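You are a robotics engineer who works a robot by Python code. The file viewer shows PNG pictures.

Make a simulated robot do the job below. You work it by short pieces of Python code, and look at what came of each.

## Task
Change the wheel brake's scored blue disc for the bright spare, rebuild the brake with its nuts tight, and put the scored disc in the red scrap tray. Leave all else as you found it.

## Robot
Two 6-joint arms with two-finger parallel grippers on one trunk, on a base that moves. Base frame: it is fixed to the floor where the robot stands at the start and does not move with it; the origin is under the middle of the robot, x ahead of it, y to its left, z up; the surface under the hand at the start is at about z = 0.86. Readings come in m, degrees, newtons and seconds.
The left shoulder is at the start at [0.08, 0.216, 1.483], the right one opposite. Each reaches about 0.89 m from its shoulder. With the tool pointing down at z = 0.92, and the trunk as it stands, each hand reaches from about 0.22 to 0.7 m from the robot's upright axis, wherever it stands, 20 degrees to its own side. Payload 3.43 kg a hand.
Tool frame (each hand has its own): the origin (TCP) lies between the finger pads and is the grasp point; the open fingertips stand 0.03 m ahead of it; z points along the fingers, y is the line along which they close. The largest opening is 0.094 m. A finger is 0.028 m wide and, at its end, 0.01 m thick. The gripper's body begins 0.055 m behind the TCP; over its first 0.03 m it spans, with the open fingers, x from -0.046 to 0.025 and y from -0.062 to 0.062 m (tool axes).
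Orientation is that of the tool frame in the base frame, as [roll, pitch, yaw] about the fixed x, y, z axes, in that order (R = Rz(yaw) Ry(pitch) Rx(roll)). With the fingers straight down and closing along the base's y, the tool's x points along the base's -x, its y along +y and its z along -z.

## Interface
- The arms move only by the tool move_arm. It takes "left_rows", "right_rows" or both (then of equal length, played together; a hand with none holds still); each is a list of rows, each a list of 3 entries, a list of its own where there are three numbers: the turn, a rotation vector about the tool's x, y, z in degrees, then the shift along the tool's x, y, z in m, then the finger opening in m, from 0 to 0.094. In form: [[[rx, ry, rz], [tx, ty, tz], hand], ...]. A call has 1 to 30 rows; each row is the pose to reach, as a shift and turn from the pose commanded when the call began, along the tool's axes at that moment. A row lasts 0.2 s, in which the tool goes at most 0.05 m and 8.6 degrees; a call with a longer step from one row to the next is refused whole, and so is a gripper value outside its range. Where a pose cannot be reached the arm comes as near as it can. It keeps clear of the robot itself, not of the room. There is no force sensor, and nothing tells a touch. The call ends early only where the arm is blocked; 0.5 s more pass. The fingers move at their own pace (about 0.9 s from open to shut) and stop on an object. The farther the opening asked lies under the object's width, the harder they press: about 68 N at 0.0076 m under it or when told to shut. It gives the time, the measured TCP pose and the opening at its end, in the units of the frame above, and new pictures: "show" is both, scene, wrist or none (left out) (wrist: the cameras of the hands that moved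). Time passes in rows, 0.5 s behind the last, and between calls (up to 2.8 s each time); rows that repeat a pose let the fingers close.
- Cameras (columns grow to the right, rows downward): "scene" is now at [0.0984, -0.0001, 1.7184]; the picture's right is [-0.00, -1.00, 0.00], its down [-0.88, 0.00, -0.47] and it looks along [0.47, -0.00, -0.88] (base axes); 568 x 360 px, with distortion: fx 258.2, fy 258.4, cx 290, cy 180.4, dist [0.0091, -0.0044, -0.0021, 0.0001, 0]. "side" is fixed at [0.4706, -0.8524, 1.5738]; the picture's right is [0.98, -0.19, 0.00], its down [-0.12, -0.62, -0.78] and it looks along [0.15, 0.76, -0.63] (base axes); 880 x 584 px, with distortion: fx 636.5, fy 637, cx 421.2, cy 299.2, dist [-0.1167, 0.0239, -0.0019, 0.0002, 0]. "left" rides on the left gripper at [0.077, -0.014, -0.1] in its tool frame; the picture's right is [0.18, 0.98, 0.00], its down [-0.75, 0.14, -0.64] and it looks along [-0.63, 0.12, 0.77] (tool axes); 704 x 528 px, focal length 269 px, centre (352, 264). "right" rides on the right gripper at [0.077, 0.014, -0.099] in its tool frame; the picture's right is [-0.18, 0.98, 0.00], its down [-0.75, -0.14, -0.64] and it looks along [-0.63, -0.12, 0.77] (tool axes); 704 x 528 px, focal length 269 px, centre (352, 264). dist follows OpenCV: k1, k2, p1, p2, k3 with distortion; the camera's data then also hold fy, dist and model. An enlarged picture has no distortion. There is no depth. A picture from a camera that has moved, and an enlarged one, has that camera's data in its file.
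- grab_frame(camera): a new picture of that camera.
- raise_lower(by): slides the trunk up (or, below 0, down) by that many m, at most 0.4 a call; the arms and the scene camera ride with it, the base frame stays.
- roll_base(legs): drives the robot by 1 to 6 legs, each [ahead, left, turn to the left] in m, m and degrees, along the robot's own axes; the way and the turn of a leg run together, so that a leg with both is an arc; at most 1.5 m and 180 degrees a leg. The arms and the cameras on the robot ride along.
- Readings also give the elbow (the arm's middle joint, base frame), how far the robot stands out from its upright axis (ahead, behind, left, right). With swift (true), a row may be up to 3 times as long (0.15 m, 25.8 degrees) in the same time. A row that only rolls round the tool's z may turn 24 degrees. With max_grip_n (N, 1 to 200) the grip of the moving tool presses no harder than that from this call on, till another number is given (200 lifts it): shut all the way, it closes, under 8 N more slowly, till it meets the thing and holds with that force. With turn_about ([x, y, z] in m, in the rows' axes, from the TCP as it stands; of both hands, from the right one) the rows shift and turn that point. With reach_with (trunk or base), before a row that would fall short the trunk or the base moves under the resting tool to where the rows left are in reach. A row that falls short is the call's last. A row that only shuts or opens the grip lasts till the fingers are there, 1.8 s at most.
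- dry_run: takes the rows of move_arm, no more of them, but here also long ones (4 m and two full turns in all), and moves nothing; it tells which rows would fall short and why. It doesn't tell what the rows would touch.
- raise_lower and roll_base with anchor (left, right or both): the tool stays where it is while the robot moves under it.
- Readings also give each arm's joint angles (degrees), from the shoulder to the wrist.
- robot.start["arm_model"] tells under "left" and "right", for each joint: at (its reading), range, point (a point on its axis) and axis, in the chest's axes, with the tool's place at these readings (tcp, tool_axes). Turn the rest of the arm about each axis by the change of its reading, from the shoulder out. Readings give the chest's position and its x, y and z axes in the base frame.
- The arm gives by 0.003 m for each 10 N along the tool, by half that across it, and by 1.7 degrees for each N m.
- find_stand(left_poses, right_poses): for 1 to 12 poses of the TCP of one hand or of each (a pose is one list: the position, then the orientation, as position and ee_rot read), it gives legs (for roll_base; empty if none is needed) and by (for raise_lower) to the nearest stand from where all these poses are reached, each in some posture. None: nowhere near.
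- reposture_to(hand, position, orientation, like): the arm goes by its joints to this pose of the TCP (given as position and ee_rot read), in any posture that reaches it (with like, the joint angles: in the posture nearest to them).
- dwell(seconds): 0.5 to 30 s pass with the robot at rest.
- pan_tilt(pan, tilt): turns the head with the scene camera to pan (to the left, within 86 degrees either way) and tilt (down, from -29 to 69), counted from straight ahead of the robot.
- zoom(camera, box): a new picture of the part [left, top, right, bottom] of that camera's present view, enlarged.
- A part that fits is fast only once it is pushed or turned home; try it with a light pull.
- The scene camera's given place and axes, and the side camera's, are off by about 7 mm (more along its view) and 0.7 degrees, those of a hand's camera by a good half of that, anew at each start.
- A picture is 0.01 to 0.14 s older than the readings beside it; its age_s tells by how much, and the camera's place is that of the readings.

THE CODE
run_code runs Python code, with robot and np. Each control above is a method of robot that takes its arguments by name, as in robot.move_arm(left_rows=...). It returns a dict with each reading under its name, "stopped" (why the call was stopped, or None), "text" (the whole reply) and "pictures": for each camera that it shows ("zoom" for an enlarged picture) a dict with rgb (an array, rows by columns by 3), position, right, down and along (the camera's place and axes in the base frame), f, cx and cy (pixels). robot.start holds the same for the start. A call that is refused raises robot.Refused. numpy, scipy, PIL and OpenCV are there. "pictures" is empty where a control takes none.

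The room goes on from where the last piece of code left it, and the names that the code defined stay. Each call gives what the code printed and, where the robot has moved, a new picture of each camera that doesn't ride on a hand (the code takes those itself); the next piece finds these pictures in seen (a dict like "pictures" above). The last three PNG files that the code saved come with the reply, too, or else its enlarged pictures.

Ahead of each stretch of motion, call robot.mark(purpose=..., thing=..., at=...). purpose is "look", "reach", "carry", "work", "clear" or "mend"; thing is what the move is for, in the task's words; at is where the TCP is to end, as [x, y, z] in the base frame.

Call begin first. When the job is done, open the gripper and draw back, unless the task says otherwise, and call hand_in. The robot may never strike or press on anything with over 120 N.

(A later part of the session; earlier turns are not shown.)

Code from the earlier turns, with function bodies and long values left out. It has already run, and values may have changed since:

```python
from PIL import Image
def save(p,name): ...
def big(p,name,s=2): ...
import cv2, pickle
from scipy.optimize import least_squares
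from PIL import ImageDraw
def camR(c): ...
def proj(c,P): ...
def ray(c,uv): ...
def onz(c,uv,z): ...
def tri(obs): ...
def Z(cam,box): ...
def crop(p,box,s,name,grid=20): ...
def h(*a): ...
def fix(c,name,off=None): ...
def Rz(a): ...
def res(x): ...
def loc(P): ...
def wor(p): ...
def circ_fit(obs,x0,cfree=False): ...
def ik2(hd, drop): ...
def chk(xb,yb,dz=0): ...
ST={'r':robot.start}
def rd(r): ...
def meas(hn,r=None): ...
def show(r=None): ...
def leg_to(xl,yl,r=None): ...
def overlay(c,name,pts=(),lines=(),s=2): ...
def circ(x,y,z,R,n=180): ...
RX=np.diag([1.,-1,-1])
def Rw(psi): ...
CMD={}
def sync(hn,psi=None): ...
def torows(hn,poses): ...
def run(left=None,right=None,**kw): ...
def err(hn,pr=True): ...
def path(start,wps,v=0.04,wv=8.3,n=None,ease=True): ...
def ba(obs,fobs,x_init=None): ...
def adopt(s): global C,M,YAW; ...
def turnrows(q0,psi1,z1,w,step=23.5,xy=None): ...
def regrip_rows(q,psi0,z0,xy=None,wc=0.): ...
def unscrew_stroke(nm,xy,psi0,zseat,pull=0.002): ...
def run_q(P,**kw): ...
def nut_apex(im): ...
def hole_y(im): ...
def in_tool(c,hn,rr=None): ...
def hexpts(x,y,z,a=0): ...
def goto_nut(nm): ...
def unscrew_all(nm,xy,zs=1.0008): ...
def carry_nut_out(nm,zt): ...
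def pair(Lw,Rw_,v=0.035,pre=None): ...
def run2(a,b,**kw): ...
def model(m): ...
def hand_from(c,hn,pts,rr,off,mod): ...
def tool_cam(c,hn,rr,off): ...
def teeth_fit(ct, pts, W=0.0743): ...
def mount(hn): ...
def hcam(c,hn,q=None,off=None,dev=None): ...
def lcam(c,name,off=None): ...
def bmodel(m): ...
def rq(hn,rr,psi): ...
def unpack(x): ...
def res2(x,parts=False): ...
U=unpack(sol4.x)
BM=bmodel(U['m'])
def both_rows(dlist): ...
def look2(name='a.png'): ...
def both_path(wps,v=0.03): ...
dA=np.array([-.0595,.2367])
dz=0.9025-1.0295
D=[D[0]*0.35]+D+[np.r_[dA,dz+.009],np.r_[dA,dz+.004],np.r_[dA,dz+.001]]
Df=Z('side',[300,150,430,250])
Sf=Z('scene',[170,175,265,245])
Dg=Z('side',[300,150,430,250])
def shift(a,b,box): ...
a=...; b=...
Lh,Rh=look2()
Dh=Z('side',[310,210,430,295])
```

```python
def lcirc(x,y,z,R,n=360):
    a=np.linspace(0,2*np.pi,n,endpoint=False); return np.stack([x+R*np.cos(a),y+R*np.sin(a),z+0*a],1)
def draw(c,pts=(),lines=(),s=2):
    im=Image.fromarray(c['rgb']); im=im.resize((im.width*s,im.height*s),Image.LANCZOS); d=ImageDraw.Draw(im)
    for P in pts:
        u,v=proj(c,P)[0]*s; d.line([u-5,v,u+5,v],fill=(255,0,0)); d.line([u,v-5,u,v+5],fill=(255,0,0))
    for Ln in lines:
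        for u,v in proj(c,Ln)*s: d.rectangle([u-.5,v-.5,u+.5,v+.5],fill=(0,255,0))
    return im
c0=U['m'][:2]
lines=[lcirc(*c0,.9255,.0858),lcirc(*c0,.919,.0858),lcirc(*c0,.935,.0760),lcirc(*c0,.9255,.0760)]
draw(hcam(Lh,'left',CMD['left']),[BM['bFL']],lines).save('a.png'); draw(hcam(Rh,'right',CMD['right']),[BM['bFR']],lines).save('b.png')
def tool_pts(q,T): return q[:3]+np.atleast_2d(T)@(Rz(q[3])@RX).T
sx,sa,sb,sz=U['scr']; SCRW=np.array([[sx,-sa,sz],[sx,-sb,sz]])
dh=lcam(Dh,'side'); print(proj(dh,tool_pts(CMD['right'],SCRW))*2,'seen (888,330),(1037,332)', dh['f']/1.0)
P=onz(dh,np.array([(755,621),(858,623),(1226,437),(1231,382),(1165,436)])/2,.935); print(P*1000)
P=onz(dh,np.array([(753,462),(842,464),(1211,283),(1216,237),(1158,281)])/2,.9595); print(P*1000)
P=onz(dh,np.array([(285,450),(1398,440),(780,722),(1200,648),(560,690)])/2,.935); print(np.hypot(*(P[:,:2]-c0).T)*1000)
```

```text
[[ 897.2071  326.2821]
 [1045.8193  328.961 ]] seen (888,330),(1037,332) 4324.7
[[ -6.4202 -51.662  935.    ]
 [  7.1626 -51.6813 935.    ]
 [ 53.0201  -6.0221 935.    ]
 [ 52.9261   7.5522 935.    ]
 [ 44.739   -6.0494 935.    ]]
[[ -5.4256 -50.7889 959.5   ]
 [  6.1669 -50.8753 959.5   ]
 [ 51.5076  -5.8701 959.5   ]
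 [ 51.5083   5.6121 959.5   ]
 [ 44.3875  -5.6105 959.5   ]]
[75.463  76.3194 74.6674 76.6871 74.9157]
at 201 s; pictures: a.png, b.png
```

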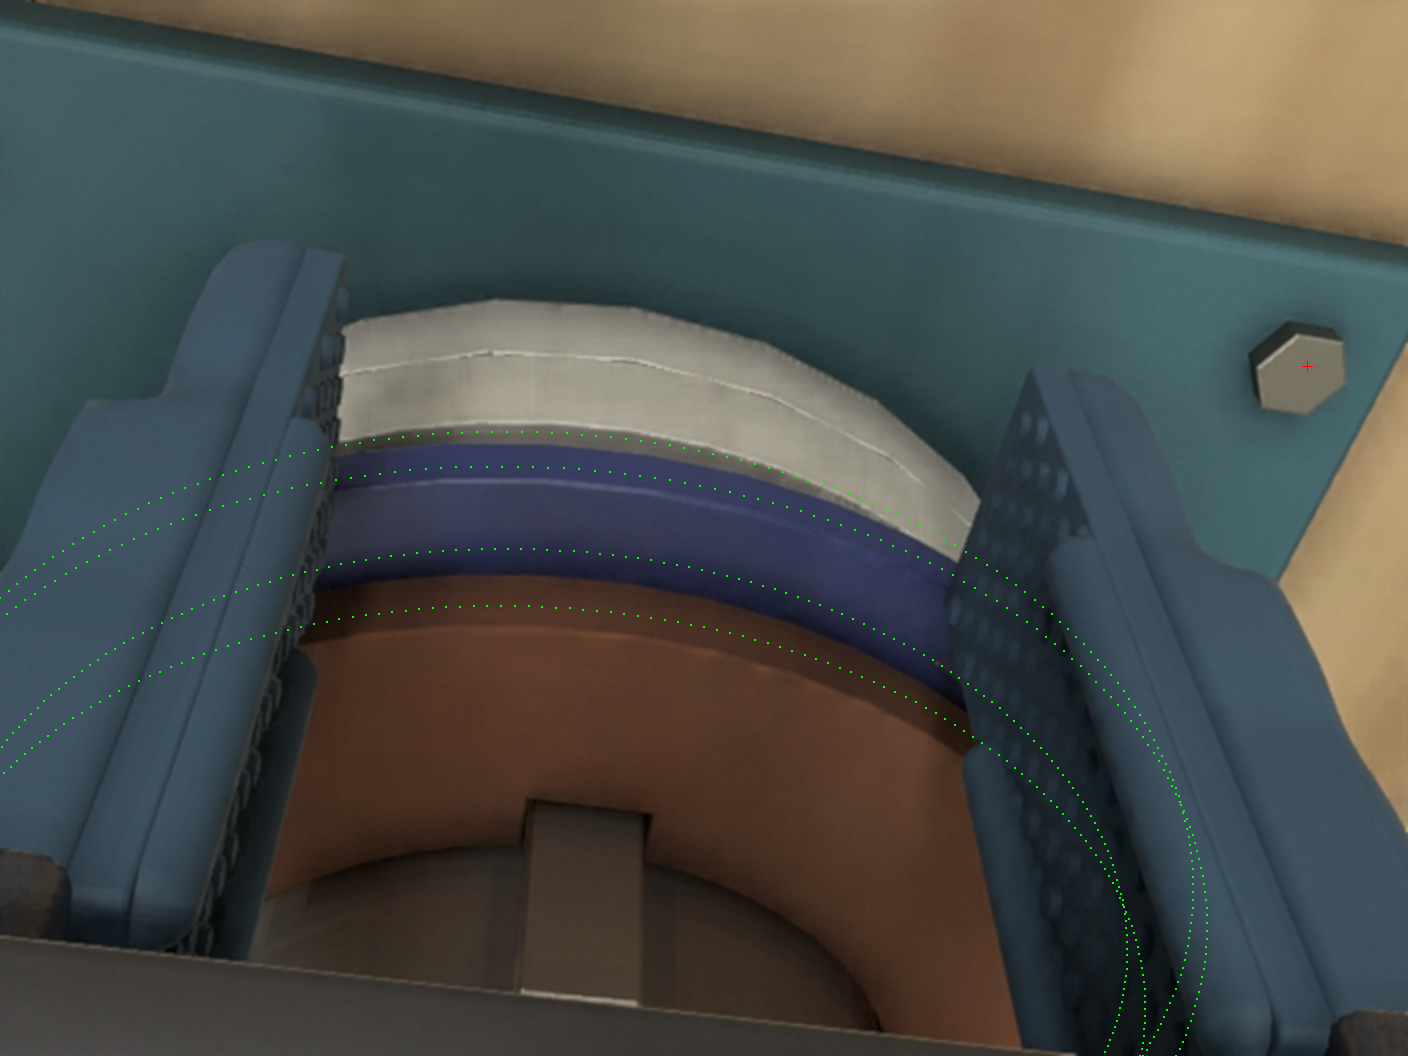

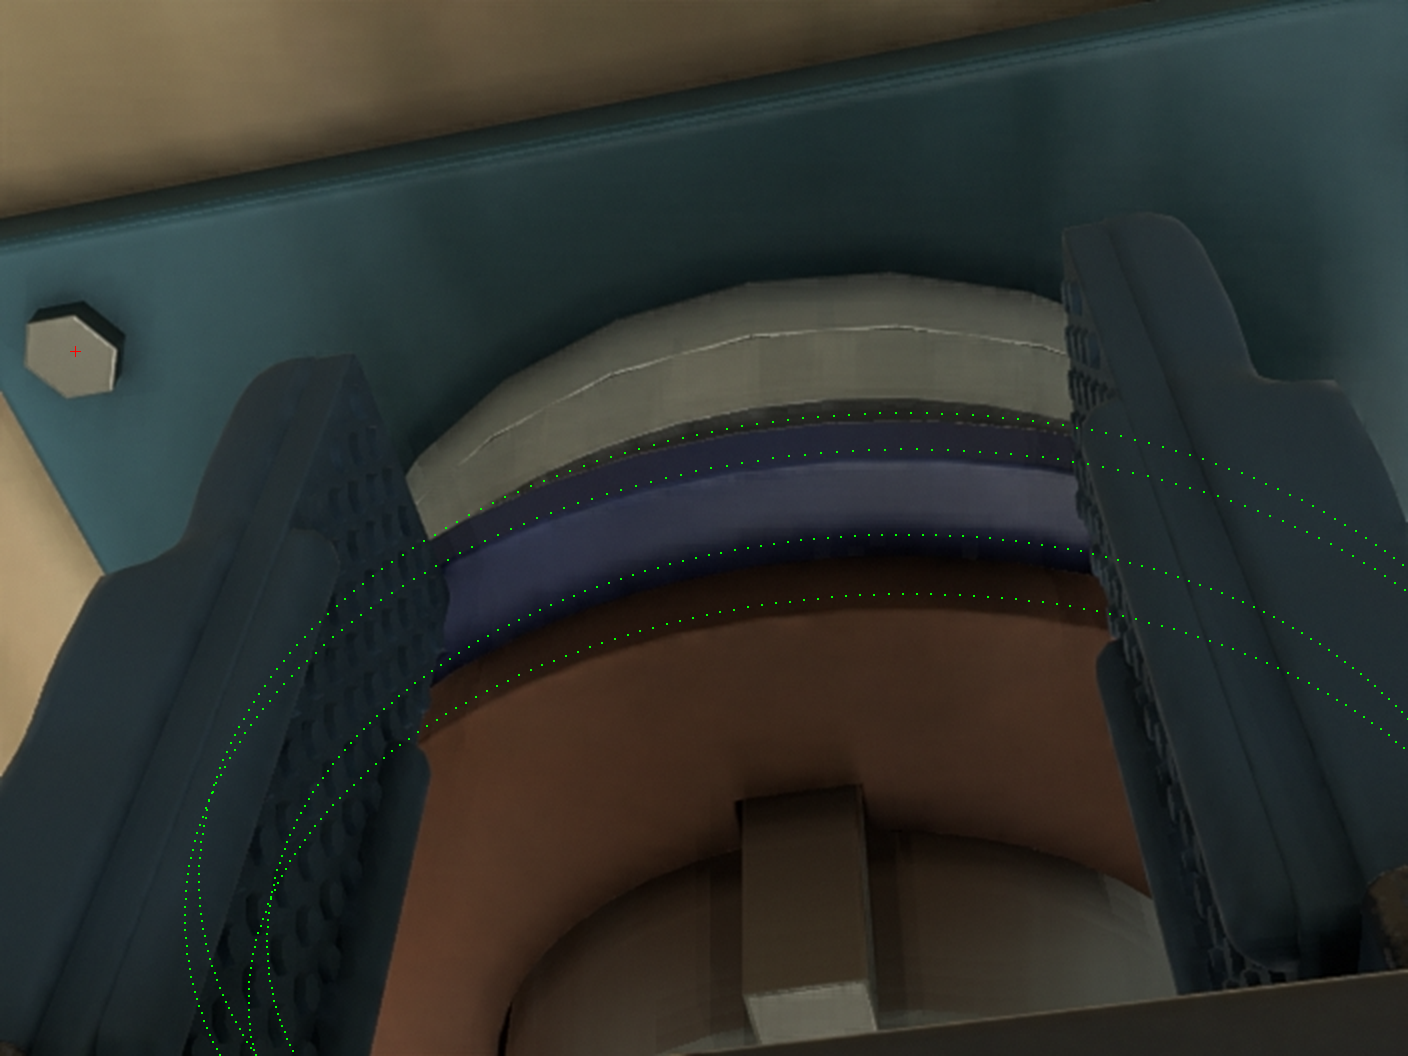

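```python
zS=.9587
a=[np.r_[.0006,y+.0003,zS,90,.06] for y in (.087,.084,.082,.080,.079)]; b=[np.r_[.0006,-y+.0003,zS,270,.06] for y in (.087,.084,.082,.080,.079)]
run2(a,b); Li,Ri=look2('c.png'); Di=Z('side',[310,210,430,295])
robot.mark(purpose='carry',thing='lower stator, onto the pack',at=wor([-.059,.316,.941])[0].tolist())
run2(*both_rows([[0,0,z] for z in (.002,.005,.009)]))
Lj,Rj=look2(); Dj=Z('side',[310,210,430,295]); Image.fromarray(np.hstack([Di['rgb'],Dj['rgb']])).save('b.png')
```

```text
left cmd [ 0.0006  0.0793  0.9587 90.      0.06  ] err mm [-0.6  4.3 -1. ] rot [0.5  0.   0.09] w 0.0601 j7 -73.5 t 201.9
right cmd [  0.0006  -0.0787   0.9587 270.       0.06  ] err mm [-0.4 -4.9  0.7] rot [-0.4   0.1  -0.01] w 0.0597 j7 -70.2 t 201.9
left cmd [ 0.0006  0.0793  0.9677 90.      0.06  ] err mm [-1.2  5.3 -2.5] rot [0.9  0.1  0.19] w 0.0602 j7 -73.3 t 202.9
right cmd [  0.0006  -0.0787   0.9677 270.       0.06  ] err mm [-0.9 -3.8  0.5] rot [-0.8   0.2   0.09] w 0.0602 j7 -70.1 t 202.9
at 203 s; pictures: scene, side, c.png, a.png, b.png
```

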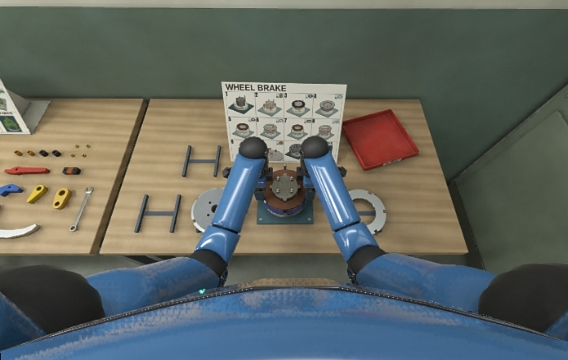

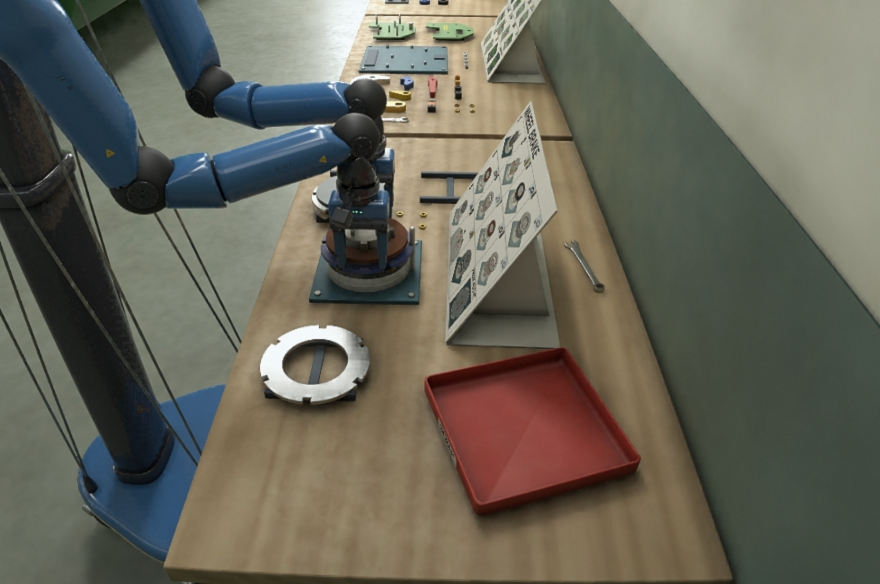

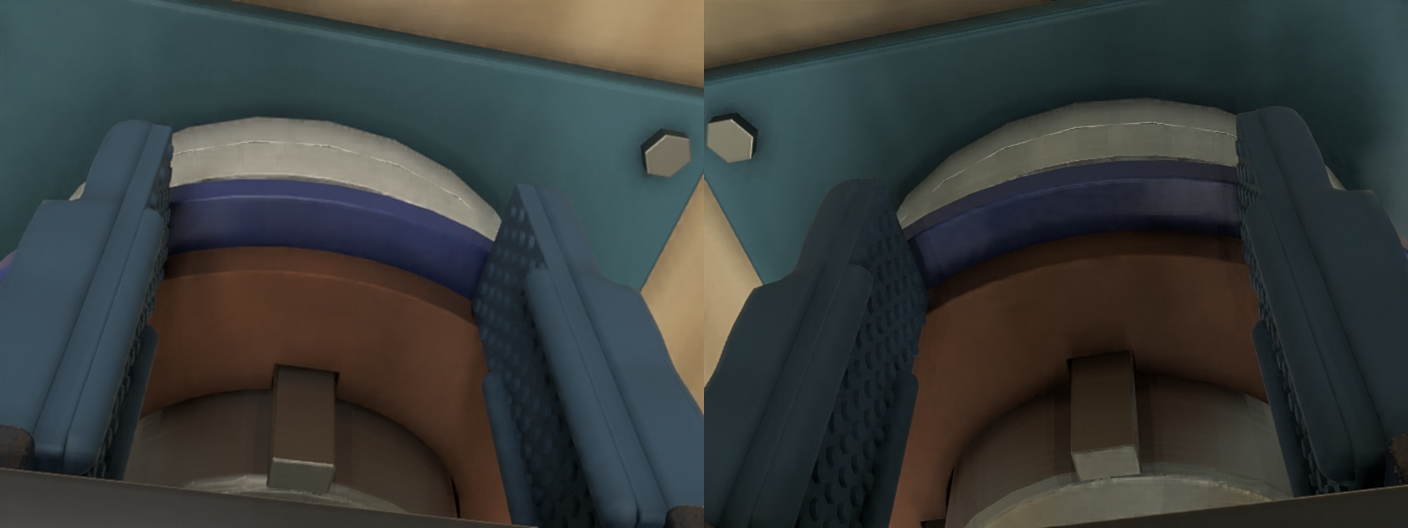

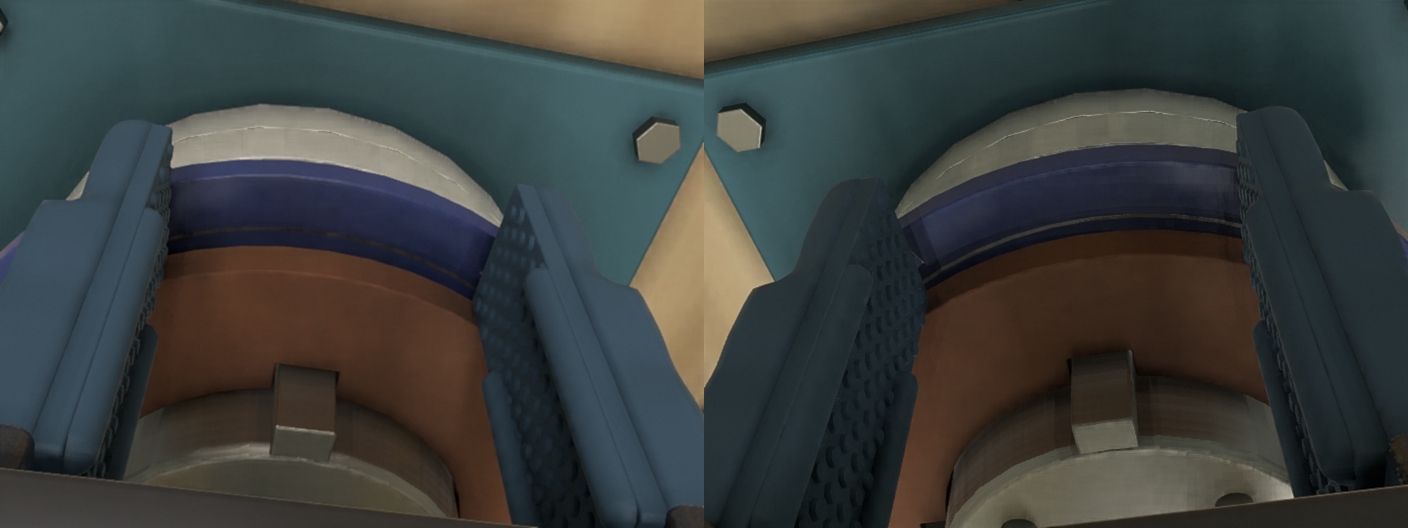

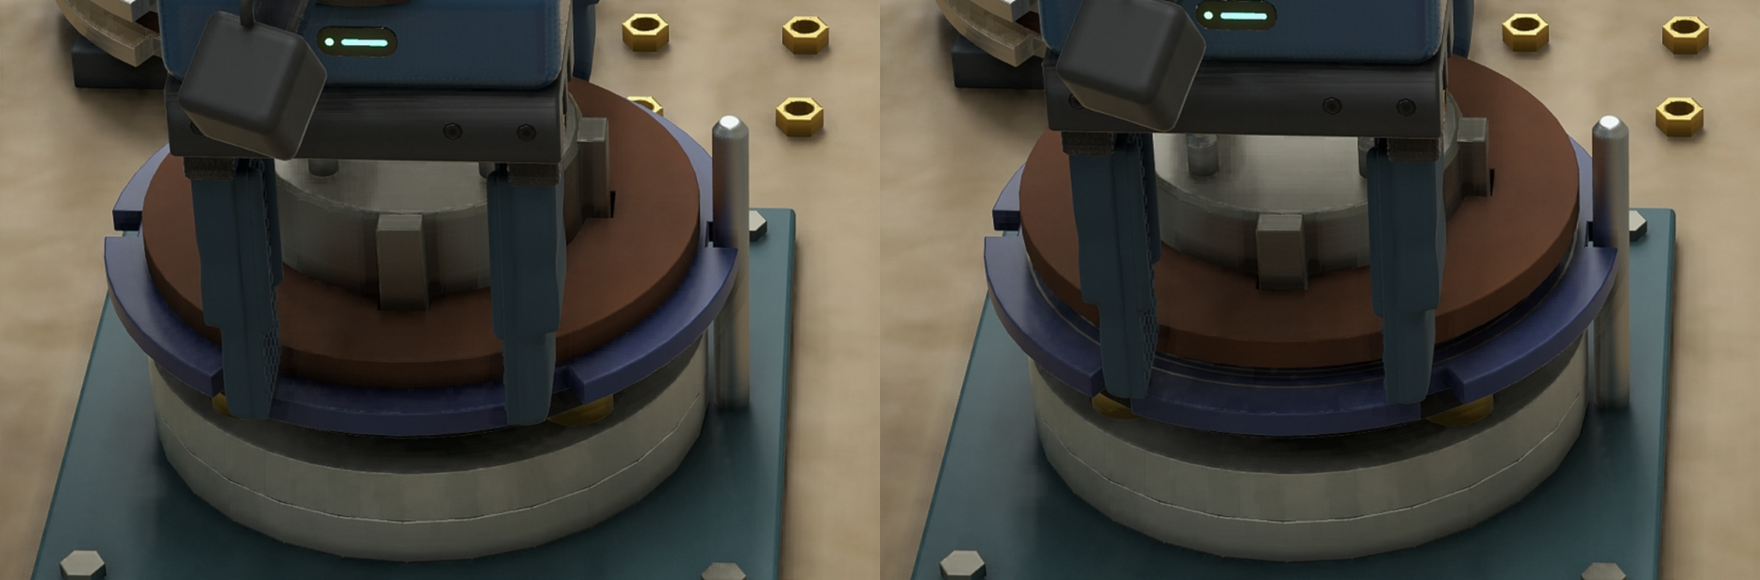

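```python
z0=CMD['left'][2]; dzS=0.9402-z0
D=[np.r_[0,0,z] for z in (.005,.013,.022,.032,.042,.051)]
D+=[np.r_[0,0,.051]+d for d in both_path([[0,.006,.008],[dA[0]*.2,.05,.009],[dA[0]*.6,.14,.006],[dA[0]*.95,.225,-.04],[dA[0],dA[1],dzS-.051+.014]],v=0.025)]
D+=[np.r_[dA,dzS+.007],np.r_[dA,dzS+.003],np.r_[dA,dzS]]
print(len(D)); print(np.array(D).round(3)[:10]); run2(*both_rows(D))
Lk,Rk=look2(); Dk=Z('side',[300,150,430,250]); big(Dk,'b.png')
```

```text
22
[[ 0.     0.     0.005]
 [ 0.     0.     0.013]
 [ 0.     0.     0.022]
 [ 0.     0.     0.032]
 [ 0.     0.     0.042]
 [ 0.     0.     0.051]
 [-0.     0.007  0.059]
 [-0.005  0.03   0.06 ]
 [-0.012  0.052  0.06 ]
 [-0.018  0.074  0.06 ]]
left cmd [-0.0589  0.316   0.9402 90.      0.06  ] err mm [-1.4  3.7 -1.3] rot [ 0.9  -0.2   0.09] w 0.0602 j7 -108.2 t 207.7
right cmd [ -0.0589   0.158    0.9402 270.       0.06  ] err mm [-2.3 -4.6  1.7] rot [-0.9   0.2  -0.11] w 0.0605 j7 -42.0 t 207.7
at 208 s; pictures: scene, side, a.png, b.png
```

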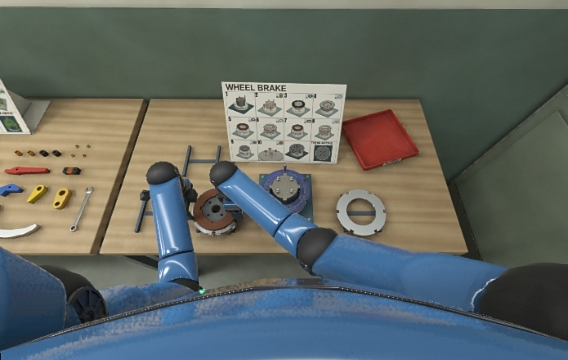

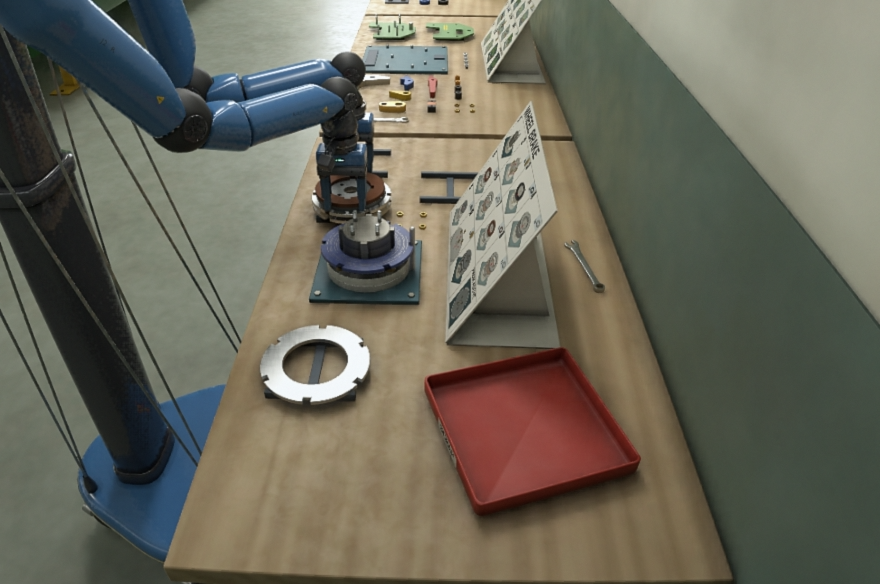

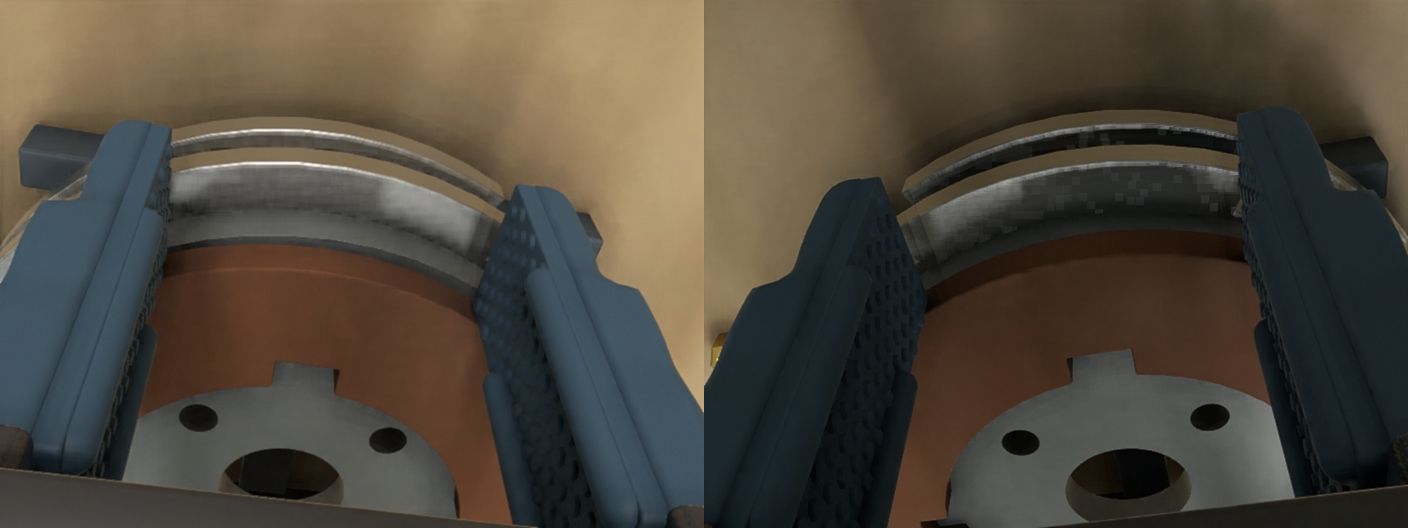

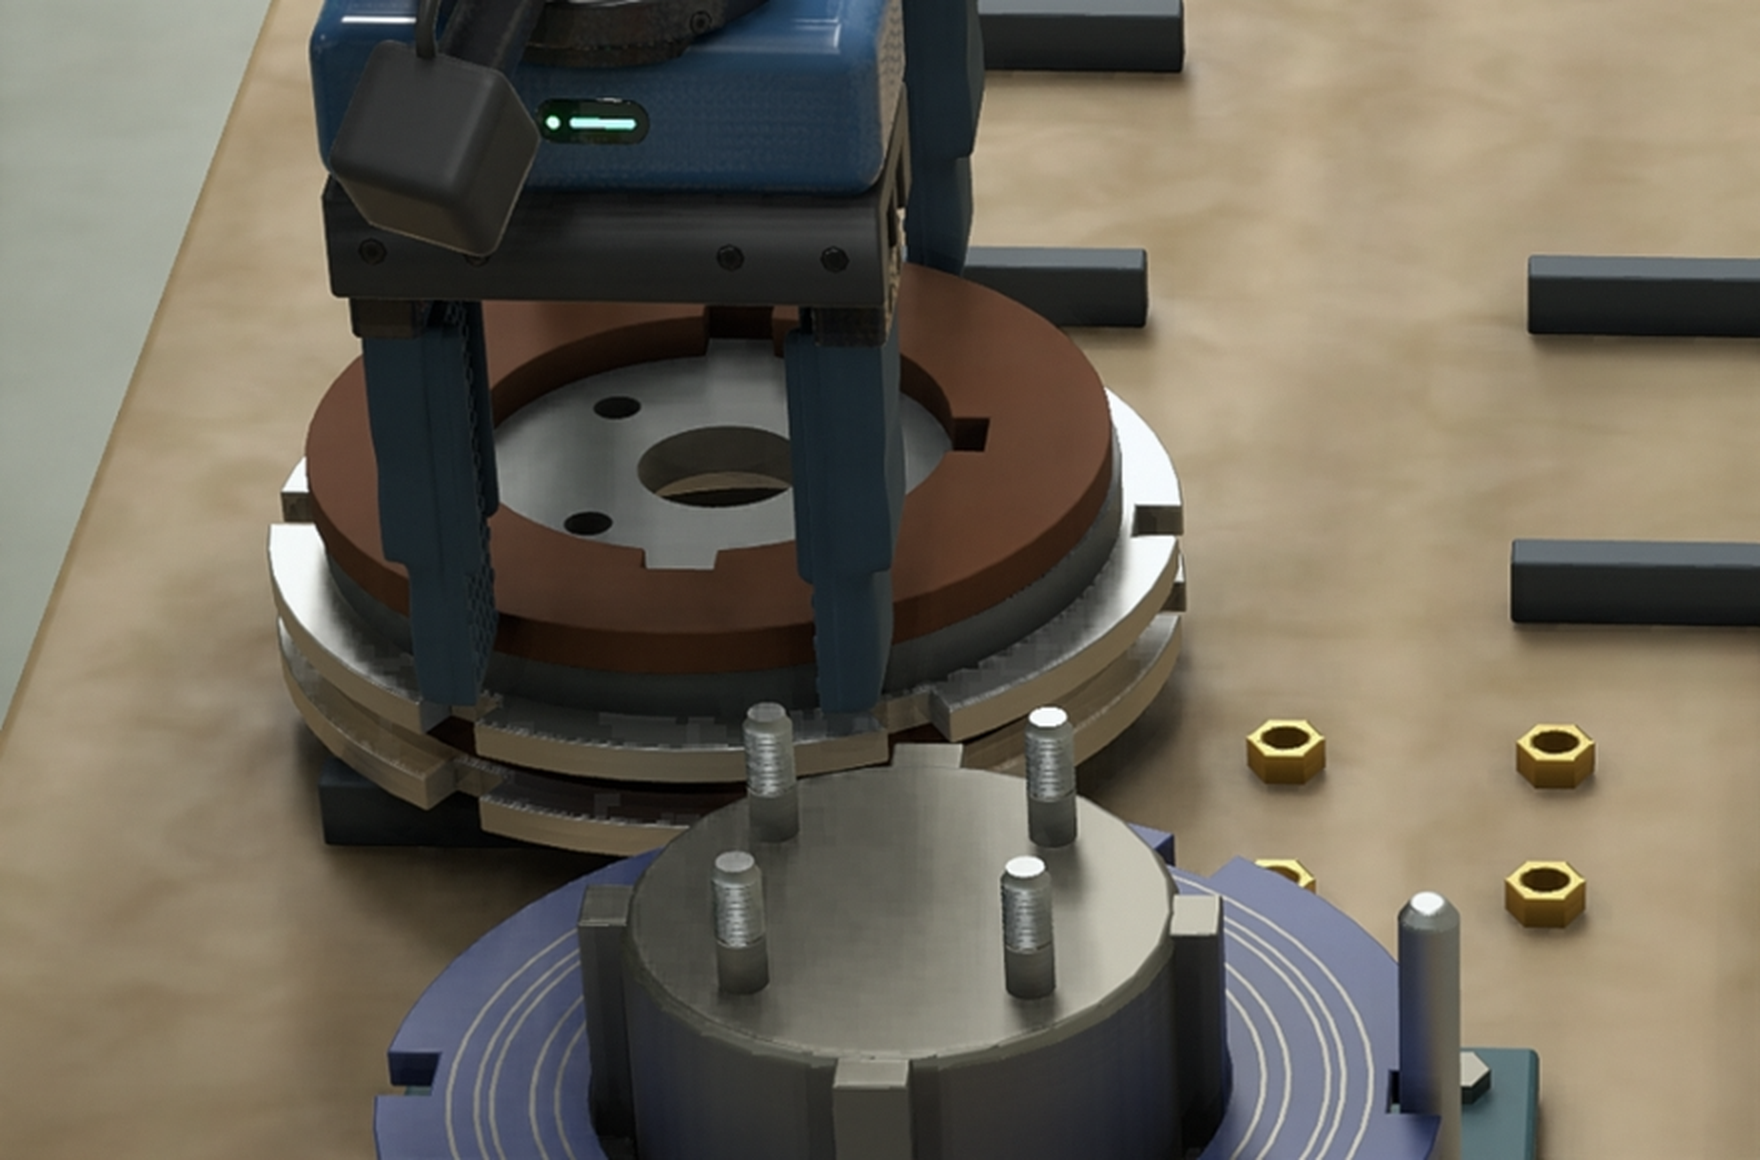

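```python
Sk=Z('scene',[340,240,460,300]); big(Sk,'a.png'); save(Z('side',[0,380,300,584]),'b.png'); Sk2=Z('scene',[120,240,240,300]); big(Sk2,'c.png')
```

```text
at 208 s; pictures: a.png, b.png, c.png
```

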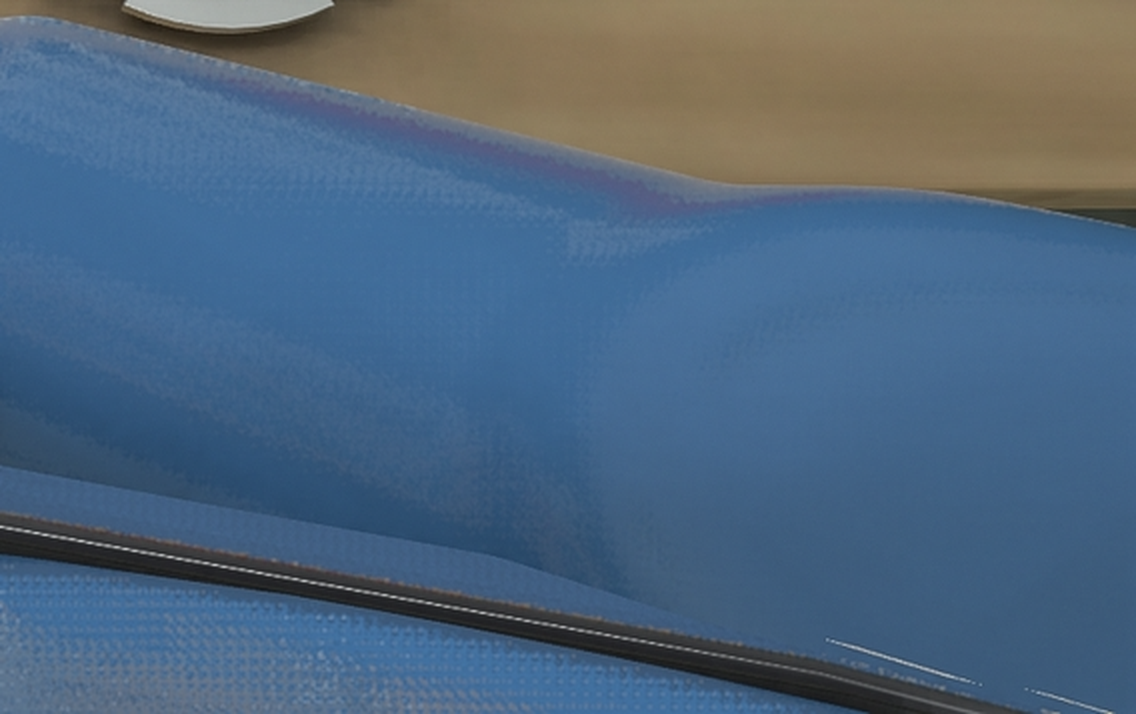

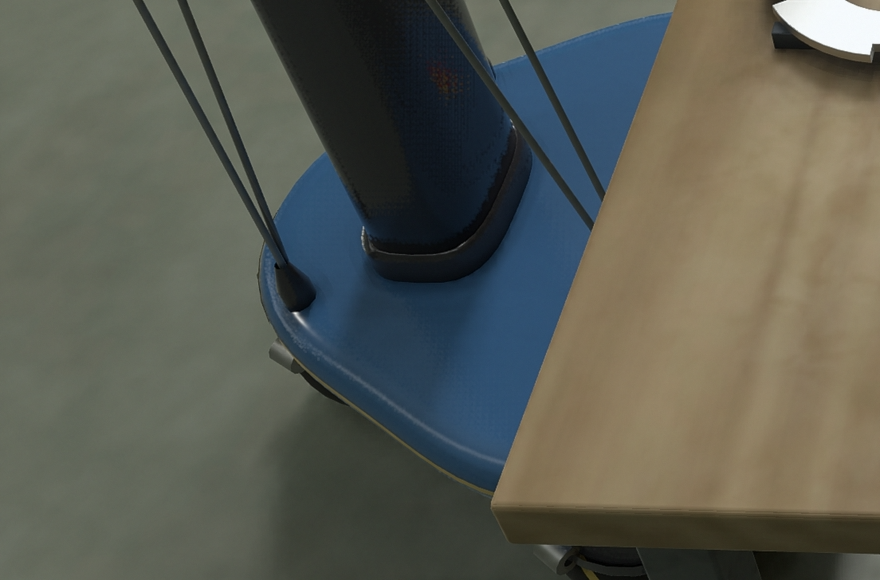

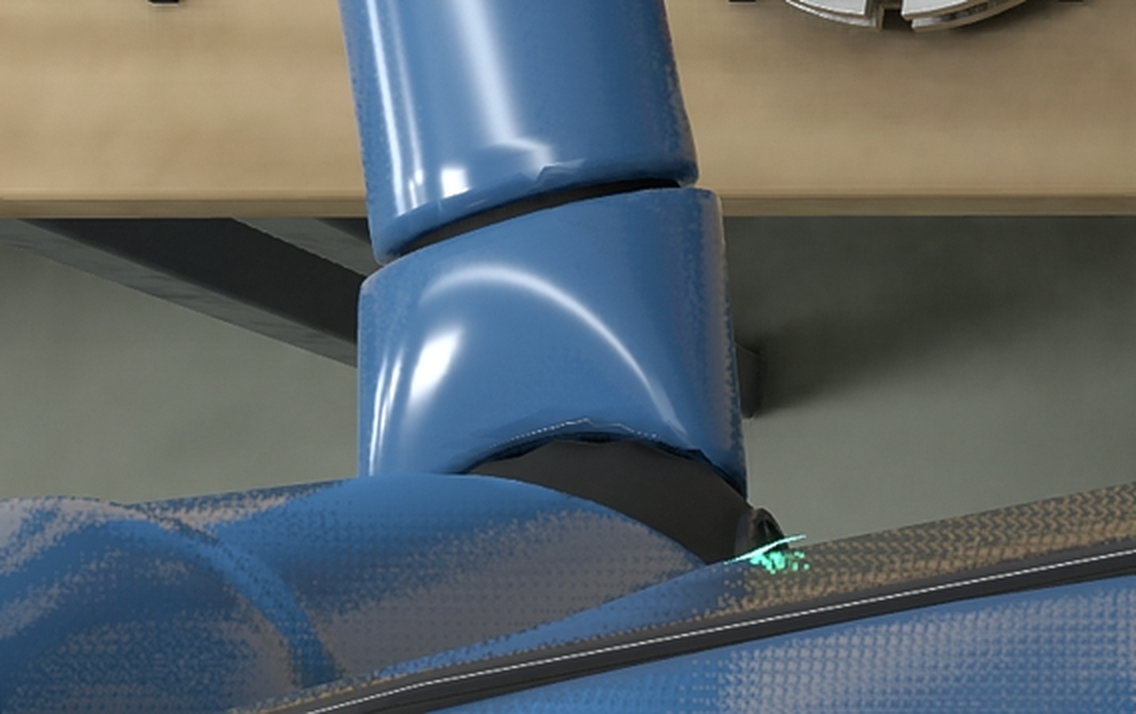

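```python
print('left foot',onz(lcam(Sk2,'scene'),[h(757,415)],0.0))
sc=lcam(robot.start['pictures']['scene'],'scene'); print('right foot',onz(sc,[(349,291),(357,270)],0.0))
crop(robot.start['pictures']['scene'],(320,240,420,305),10,'a.png',10)
sd=lcam(robot.start['pictures']['side'],'side')
sn=lcam(seen['side'],'side')
for z in (.05,.15,.25): print(z,onz(sn,[(80,480),(100,520),(165,562),(225,385),(195,580)],z).round(3).tolist())
print(ST['r']['stands out'],loc(ST['r']['chest position']))
```

```text
left foot [[-0.1575  0.5496  0.    ]]
right foot [[-0.2097 -0.5645  0.    ]
 [-0.0752 -0.6007  0.    ]]
0.05 [[-0.898, 0.049, 0.05], [-0.784, -0.078, 0.05], [-0.559, -0.188, 0.05], [-0.561, 0.452, 0.05], [-0.466, -0.233, 0.05]]
0.15 [[-0.832, -0.018, 0.15], [-0.725, -0.137, 0.15], [-0.515, -0.24, 0.15], [-0.517, 0.359, 0.15], [-0.427, -0.282, 0.15]]
0.25 [[-0.765, -0.086, 0.25], [-0.666, -0.196, 0.25], [-0.471, -0.292, 0.25], [-0.472, 0.265, 0.25], [-0.389, -0.331, 0.25]]
[0.481, 0.373, 0.436, 0.334] [[-0.4873 -0.0139  1.5013]]
at 208 s; pictures: a.png
```

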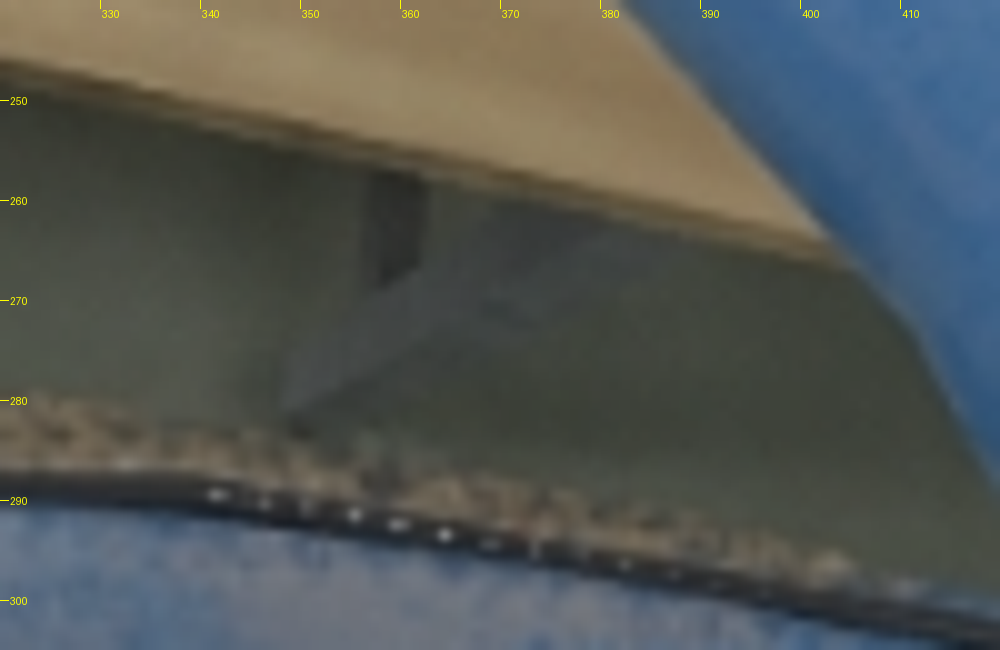

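```python
S1_L=CMD['left'].copy(); S1_R=CMD['right'].copy()
robot.mark(purpose='clear',thing='lower stator',at=wor([-.059,.33,.94])[0].tolist())
a=CMD['left'].copy(); b=CMD['right'].copy()
run2([a+[0,.002,-.0008,0,0],a+[0,.005,-.0008,0,0],a+[0,.012,0,0,0]],[b+[0,-.002,-.0008,0,0],b+[0,-.005,-.0008,0,0],b+[0,-.012,0,0,0]])
Lm,Rm=look2('c.png'); qm=(CMD['left'].copy(),CMD['right'].copy()); Dm=Z('side',[300,150,430,250])
robot.mark(purpose='reach',thing='scored blue disc',at=wor([0,.0856,.95])[0].tolist())
a,b=pair([[-.058,.331,.965,90,.064],[-.05,.30,1.012,90,.07],[-.015,.16,1.022,90,.081],[.0008,.104,1.0,90,.081],[.0008,.099,.965,90,.081]],
         [[-.059,.141,.965,270,.064],[-.052,.115,1.016,270,.07],[-.015,-.03,1.027,270,.081],[.0006,-.102,1.005,270,.081],[.0006,-.098,.965,270,.081]],v=0.04)
a+=[np.r_[.0008,.096,.954,90,.081],np.r_[.0008,.091,.9505,90,.081],np.r_[.0008,.0858,.9502,90,.081]]
b+=[np.r_[.0006,-.095,.954,270,.081],np.r_[.0006,-.090,.9505,270,.081],np.r_[.0006,-.0850,.9502,270,.081]]
run2(a,b)
Ln,Rn=look2(); Dn=Z('side',[310,210,430,295]); save(Dn,'b.png')
```

```text
left cmd [-0.0589  0.328   0.9402 90.      0.06  ] err mm [-0.9  0.5 -1.1] rot [ 0.    0.   -0.01] w 0.0598 j7 -109.9 t 208.8
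right cmd [ -0.0589   0.146    0.9402 270.       0.06  ] err mm [-1.4 -0.4  0.3] rot [ 0.2   0.1  -0.01] w 0.0599 j7 -42.9 t 208.8
left cmd [ 0.0008  0.0858  0.9502 90.      0.081 ] err mm [-0.2  0.6 -0.4] rot [ 0.    0.2  -0.01] w 0.0807 j7 -74.1 t 211.7
right cmd [  0.0006  -0.085    0.9502 270.       0.081 ] err mm [ 0.2 -0.4 -0.1] rot [0.2  0.   0.09] w 0.0806 j7 -70.7 t 211.7
at 212 s; pictures: scene, side, c.png, a.png, b.png
```

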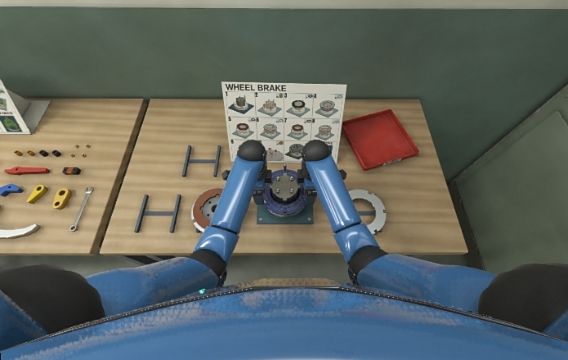

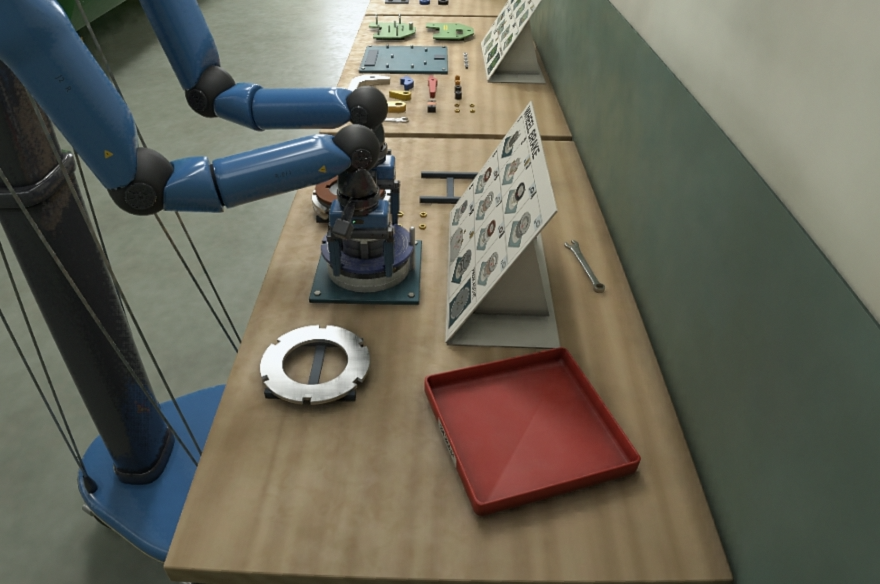

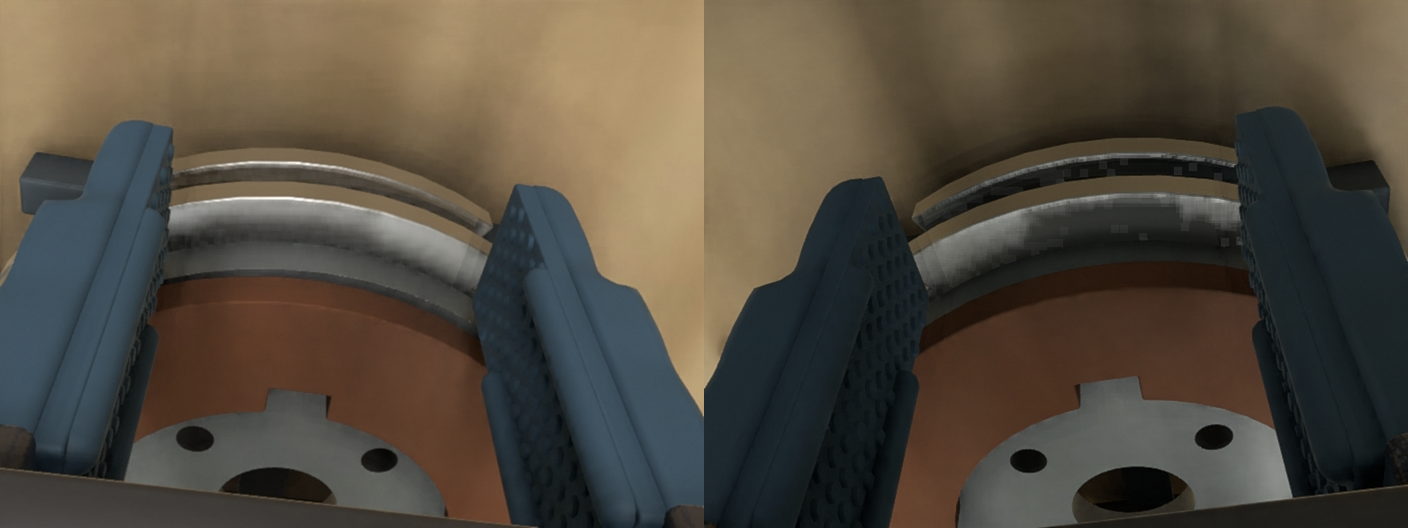

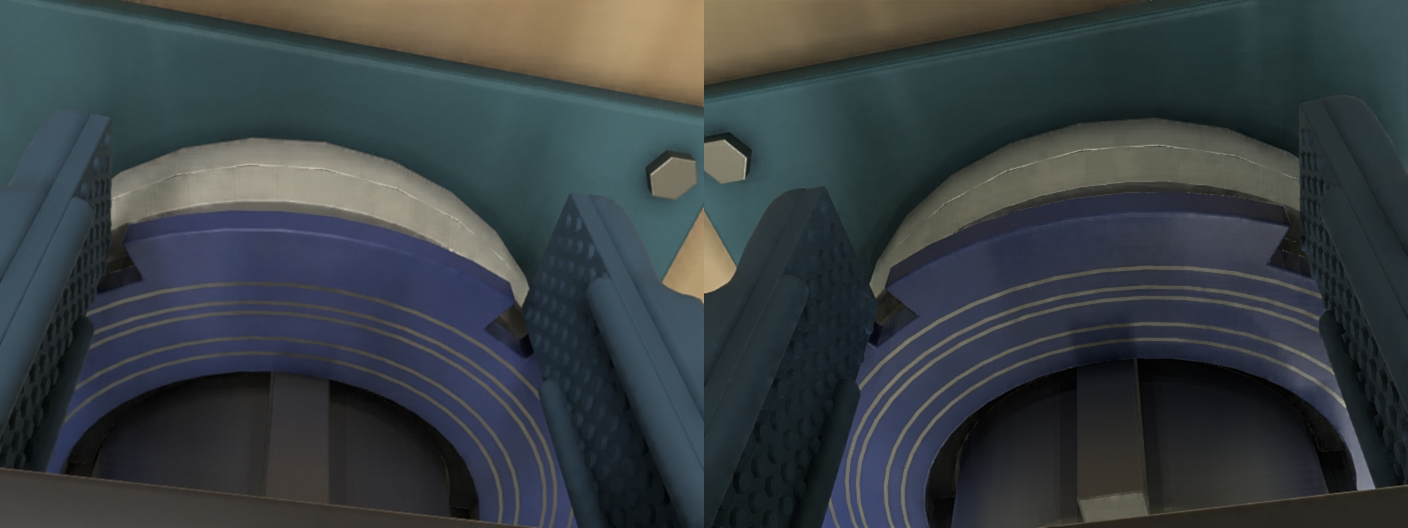

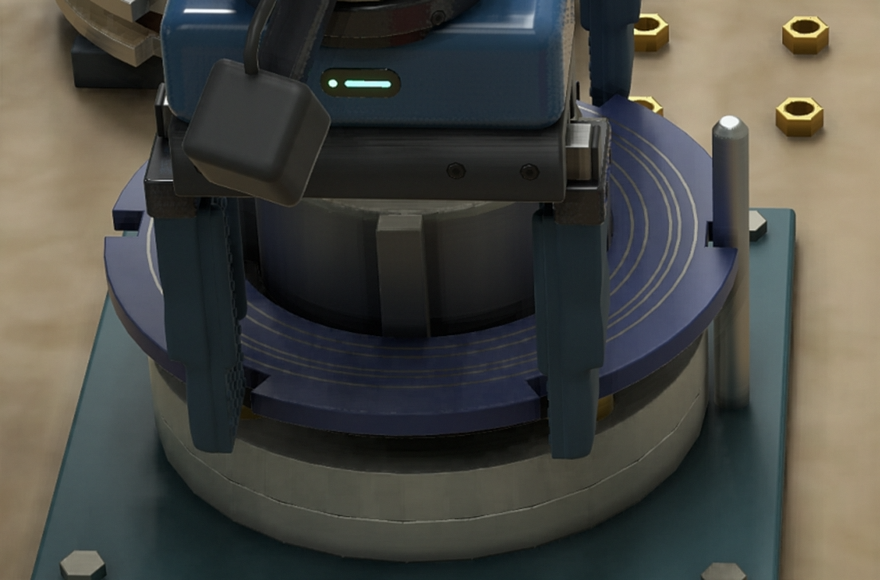

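```python
def tooth1(c,hn,a,b,W=0.0753,z=None):
    ct=hcam(c,hn)
    def f(x): return np.r_[proj(ct,[x[0]+W/2*x[3],x[1]-W/2,x[2]])[0]-a,proj(ct,[x[0]-W/2*x[3],x[1]+W/2,x[2]])[0]-b,x[3]/.003,0 if z is None else (x[2]-z)/.0007]
    s=least_squares(f,[-.008,0,.02,0],x_scale=.001); return (s.x[:3]*1000).round(1),round(np.degrees(s.x[3]),2)
print(tooth1(Ln,'left',(124,244),(513,297)),tooth1(Rn,'right',(887-704,287),(1288-704,228)))
a=CMD['left'].copy(); b=CMD['right'].copy(); a[4]=b[4]=0
run2([a],[b]); BL=a.copy(); BR=b.copy()
Lo,Ro=look2('c.png'); Do=Z('side',[310,210,430,295])
if min(ST['r']['left_grip_width'],ST['r']['right_grip_width'])>0.073:
    robot.mark(purpose='carry',thing='scored blue disc, off the hub',at=wor([0,.0858,1.024])[0].tolist())
    run2(*both_rows([[0,0,z] for z in (.002,.006,.013,.022,.032,.043,.054,.064,.071,.074)]))
Lp,Rp=look2(); Dp=Z('side',[305,175,435,290]); big(Dp,'b.png')
```

```text
(array([-8.8, -0.5, 25.6]), np.float64(-0.21)) (array([-8.2,  0.7, 26.7]), np.float64(0.2))
left cmd [ 0.0008  0.0858  0.9502 90.      0.    ] err mm [-0.1  0.9 -0.7] rot [-0.    0.4   0.29] w 0.0753 j7 -74.0 t 212.9
right cmd [  0.0006  -0.085    0.9502 270.       0.    ] err mm [-0.5 -0.2  0.7] rot [0.2  0.1  0.19] w 0.0752 j7 -70.8 t 212.9
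left cmd [ 0.0008  0.0858  1.0242 90.      0.    ] err mm [-0.7  1.5 -2.1] rot [-0.    0.4   0.29] w 0.0753 j7 -73.9 t 215.4
right cmd [  0.0006  -0.085    1.0242 270.       0.    ] err mm [-0.2 -0.2  0.1] rot [-0.1   0.2   0.19] w 0.0752 j7 -70.7 t 215.4
at 215 s; pictures: scene, side, c.png, a.png, b.png
```

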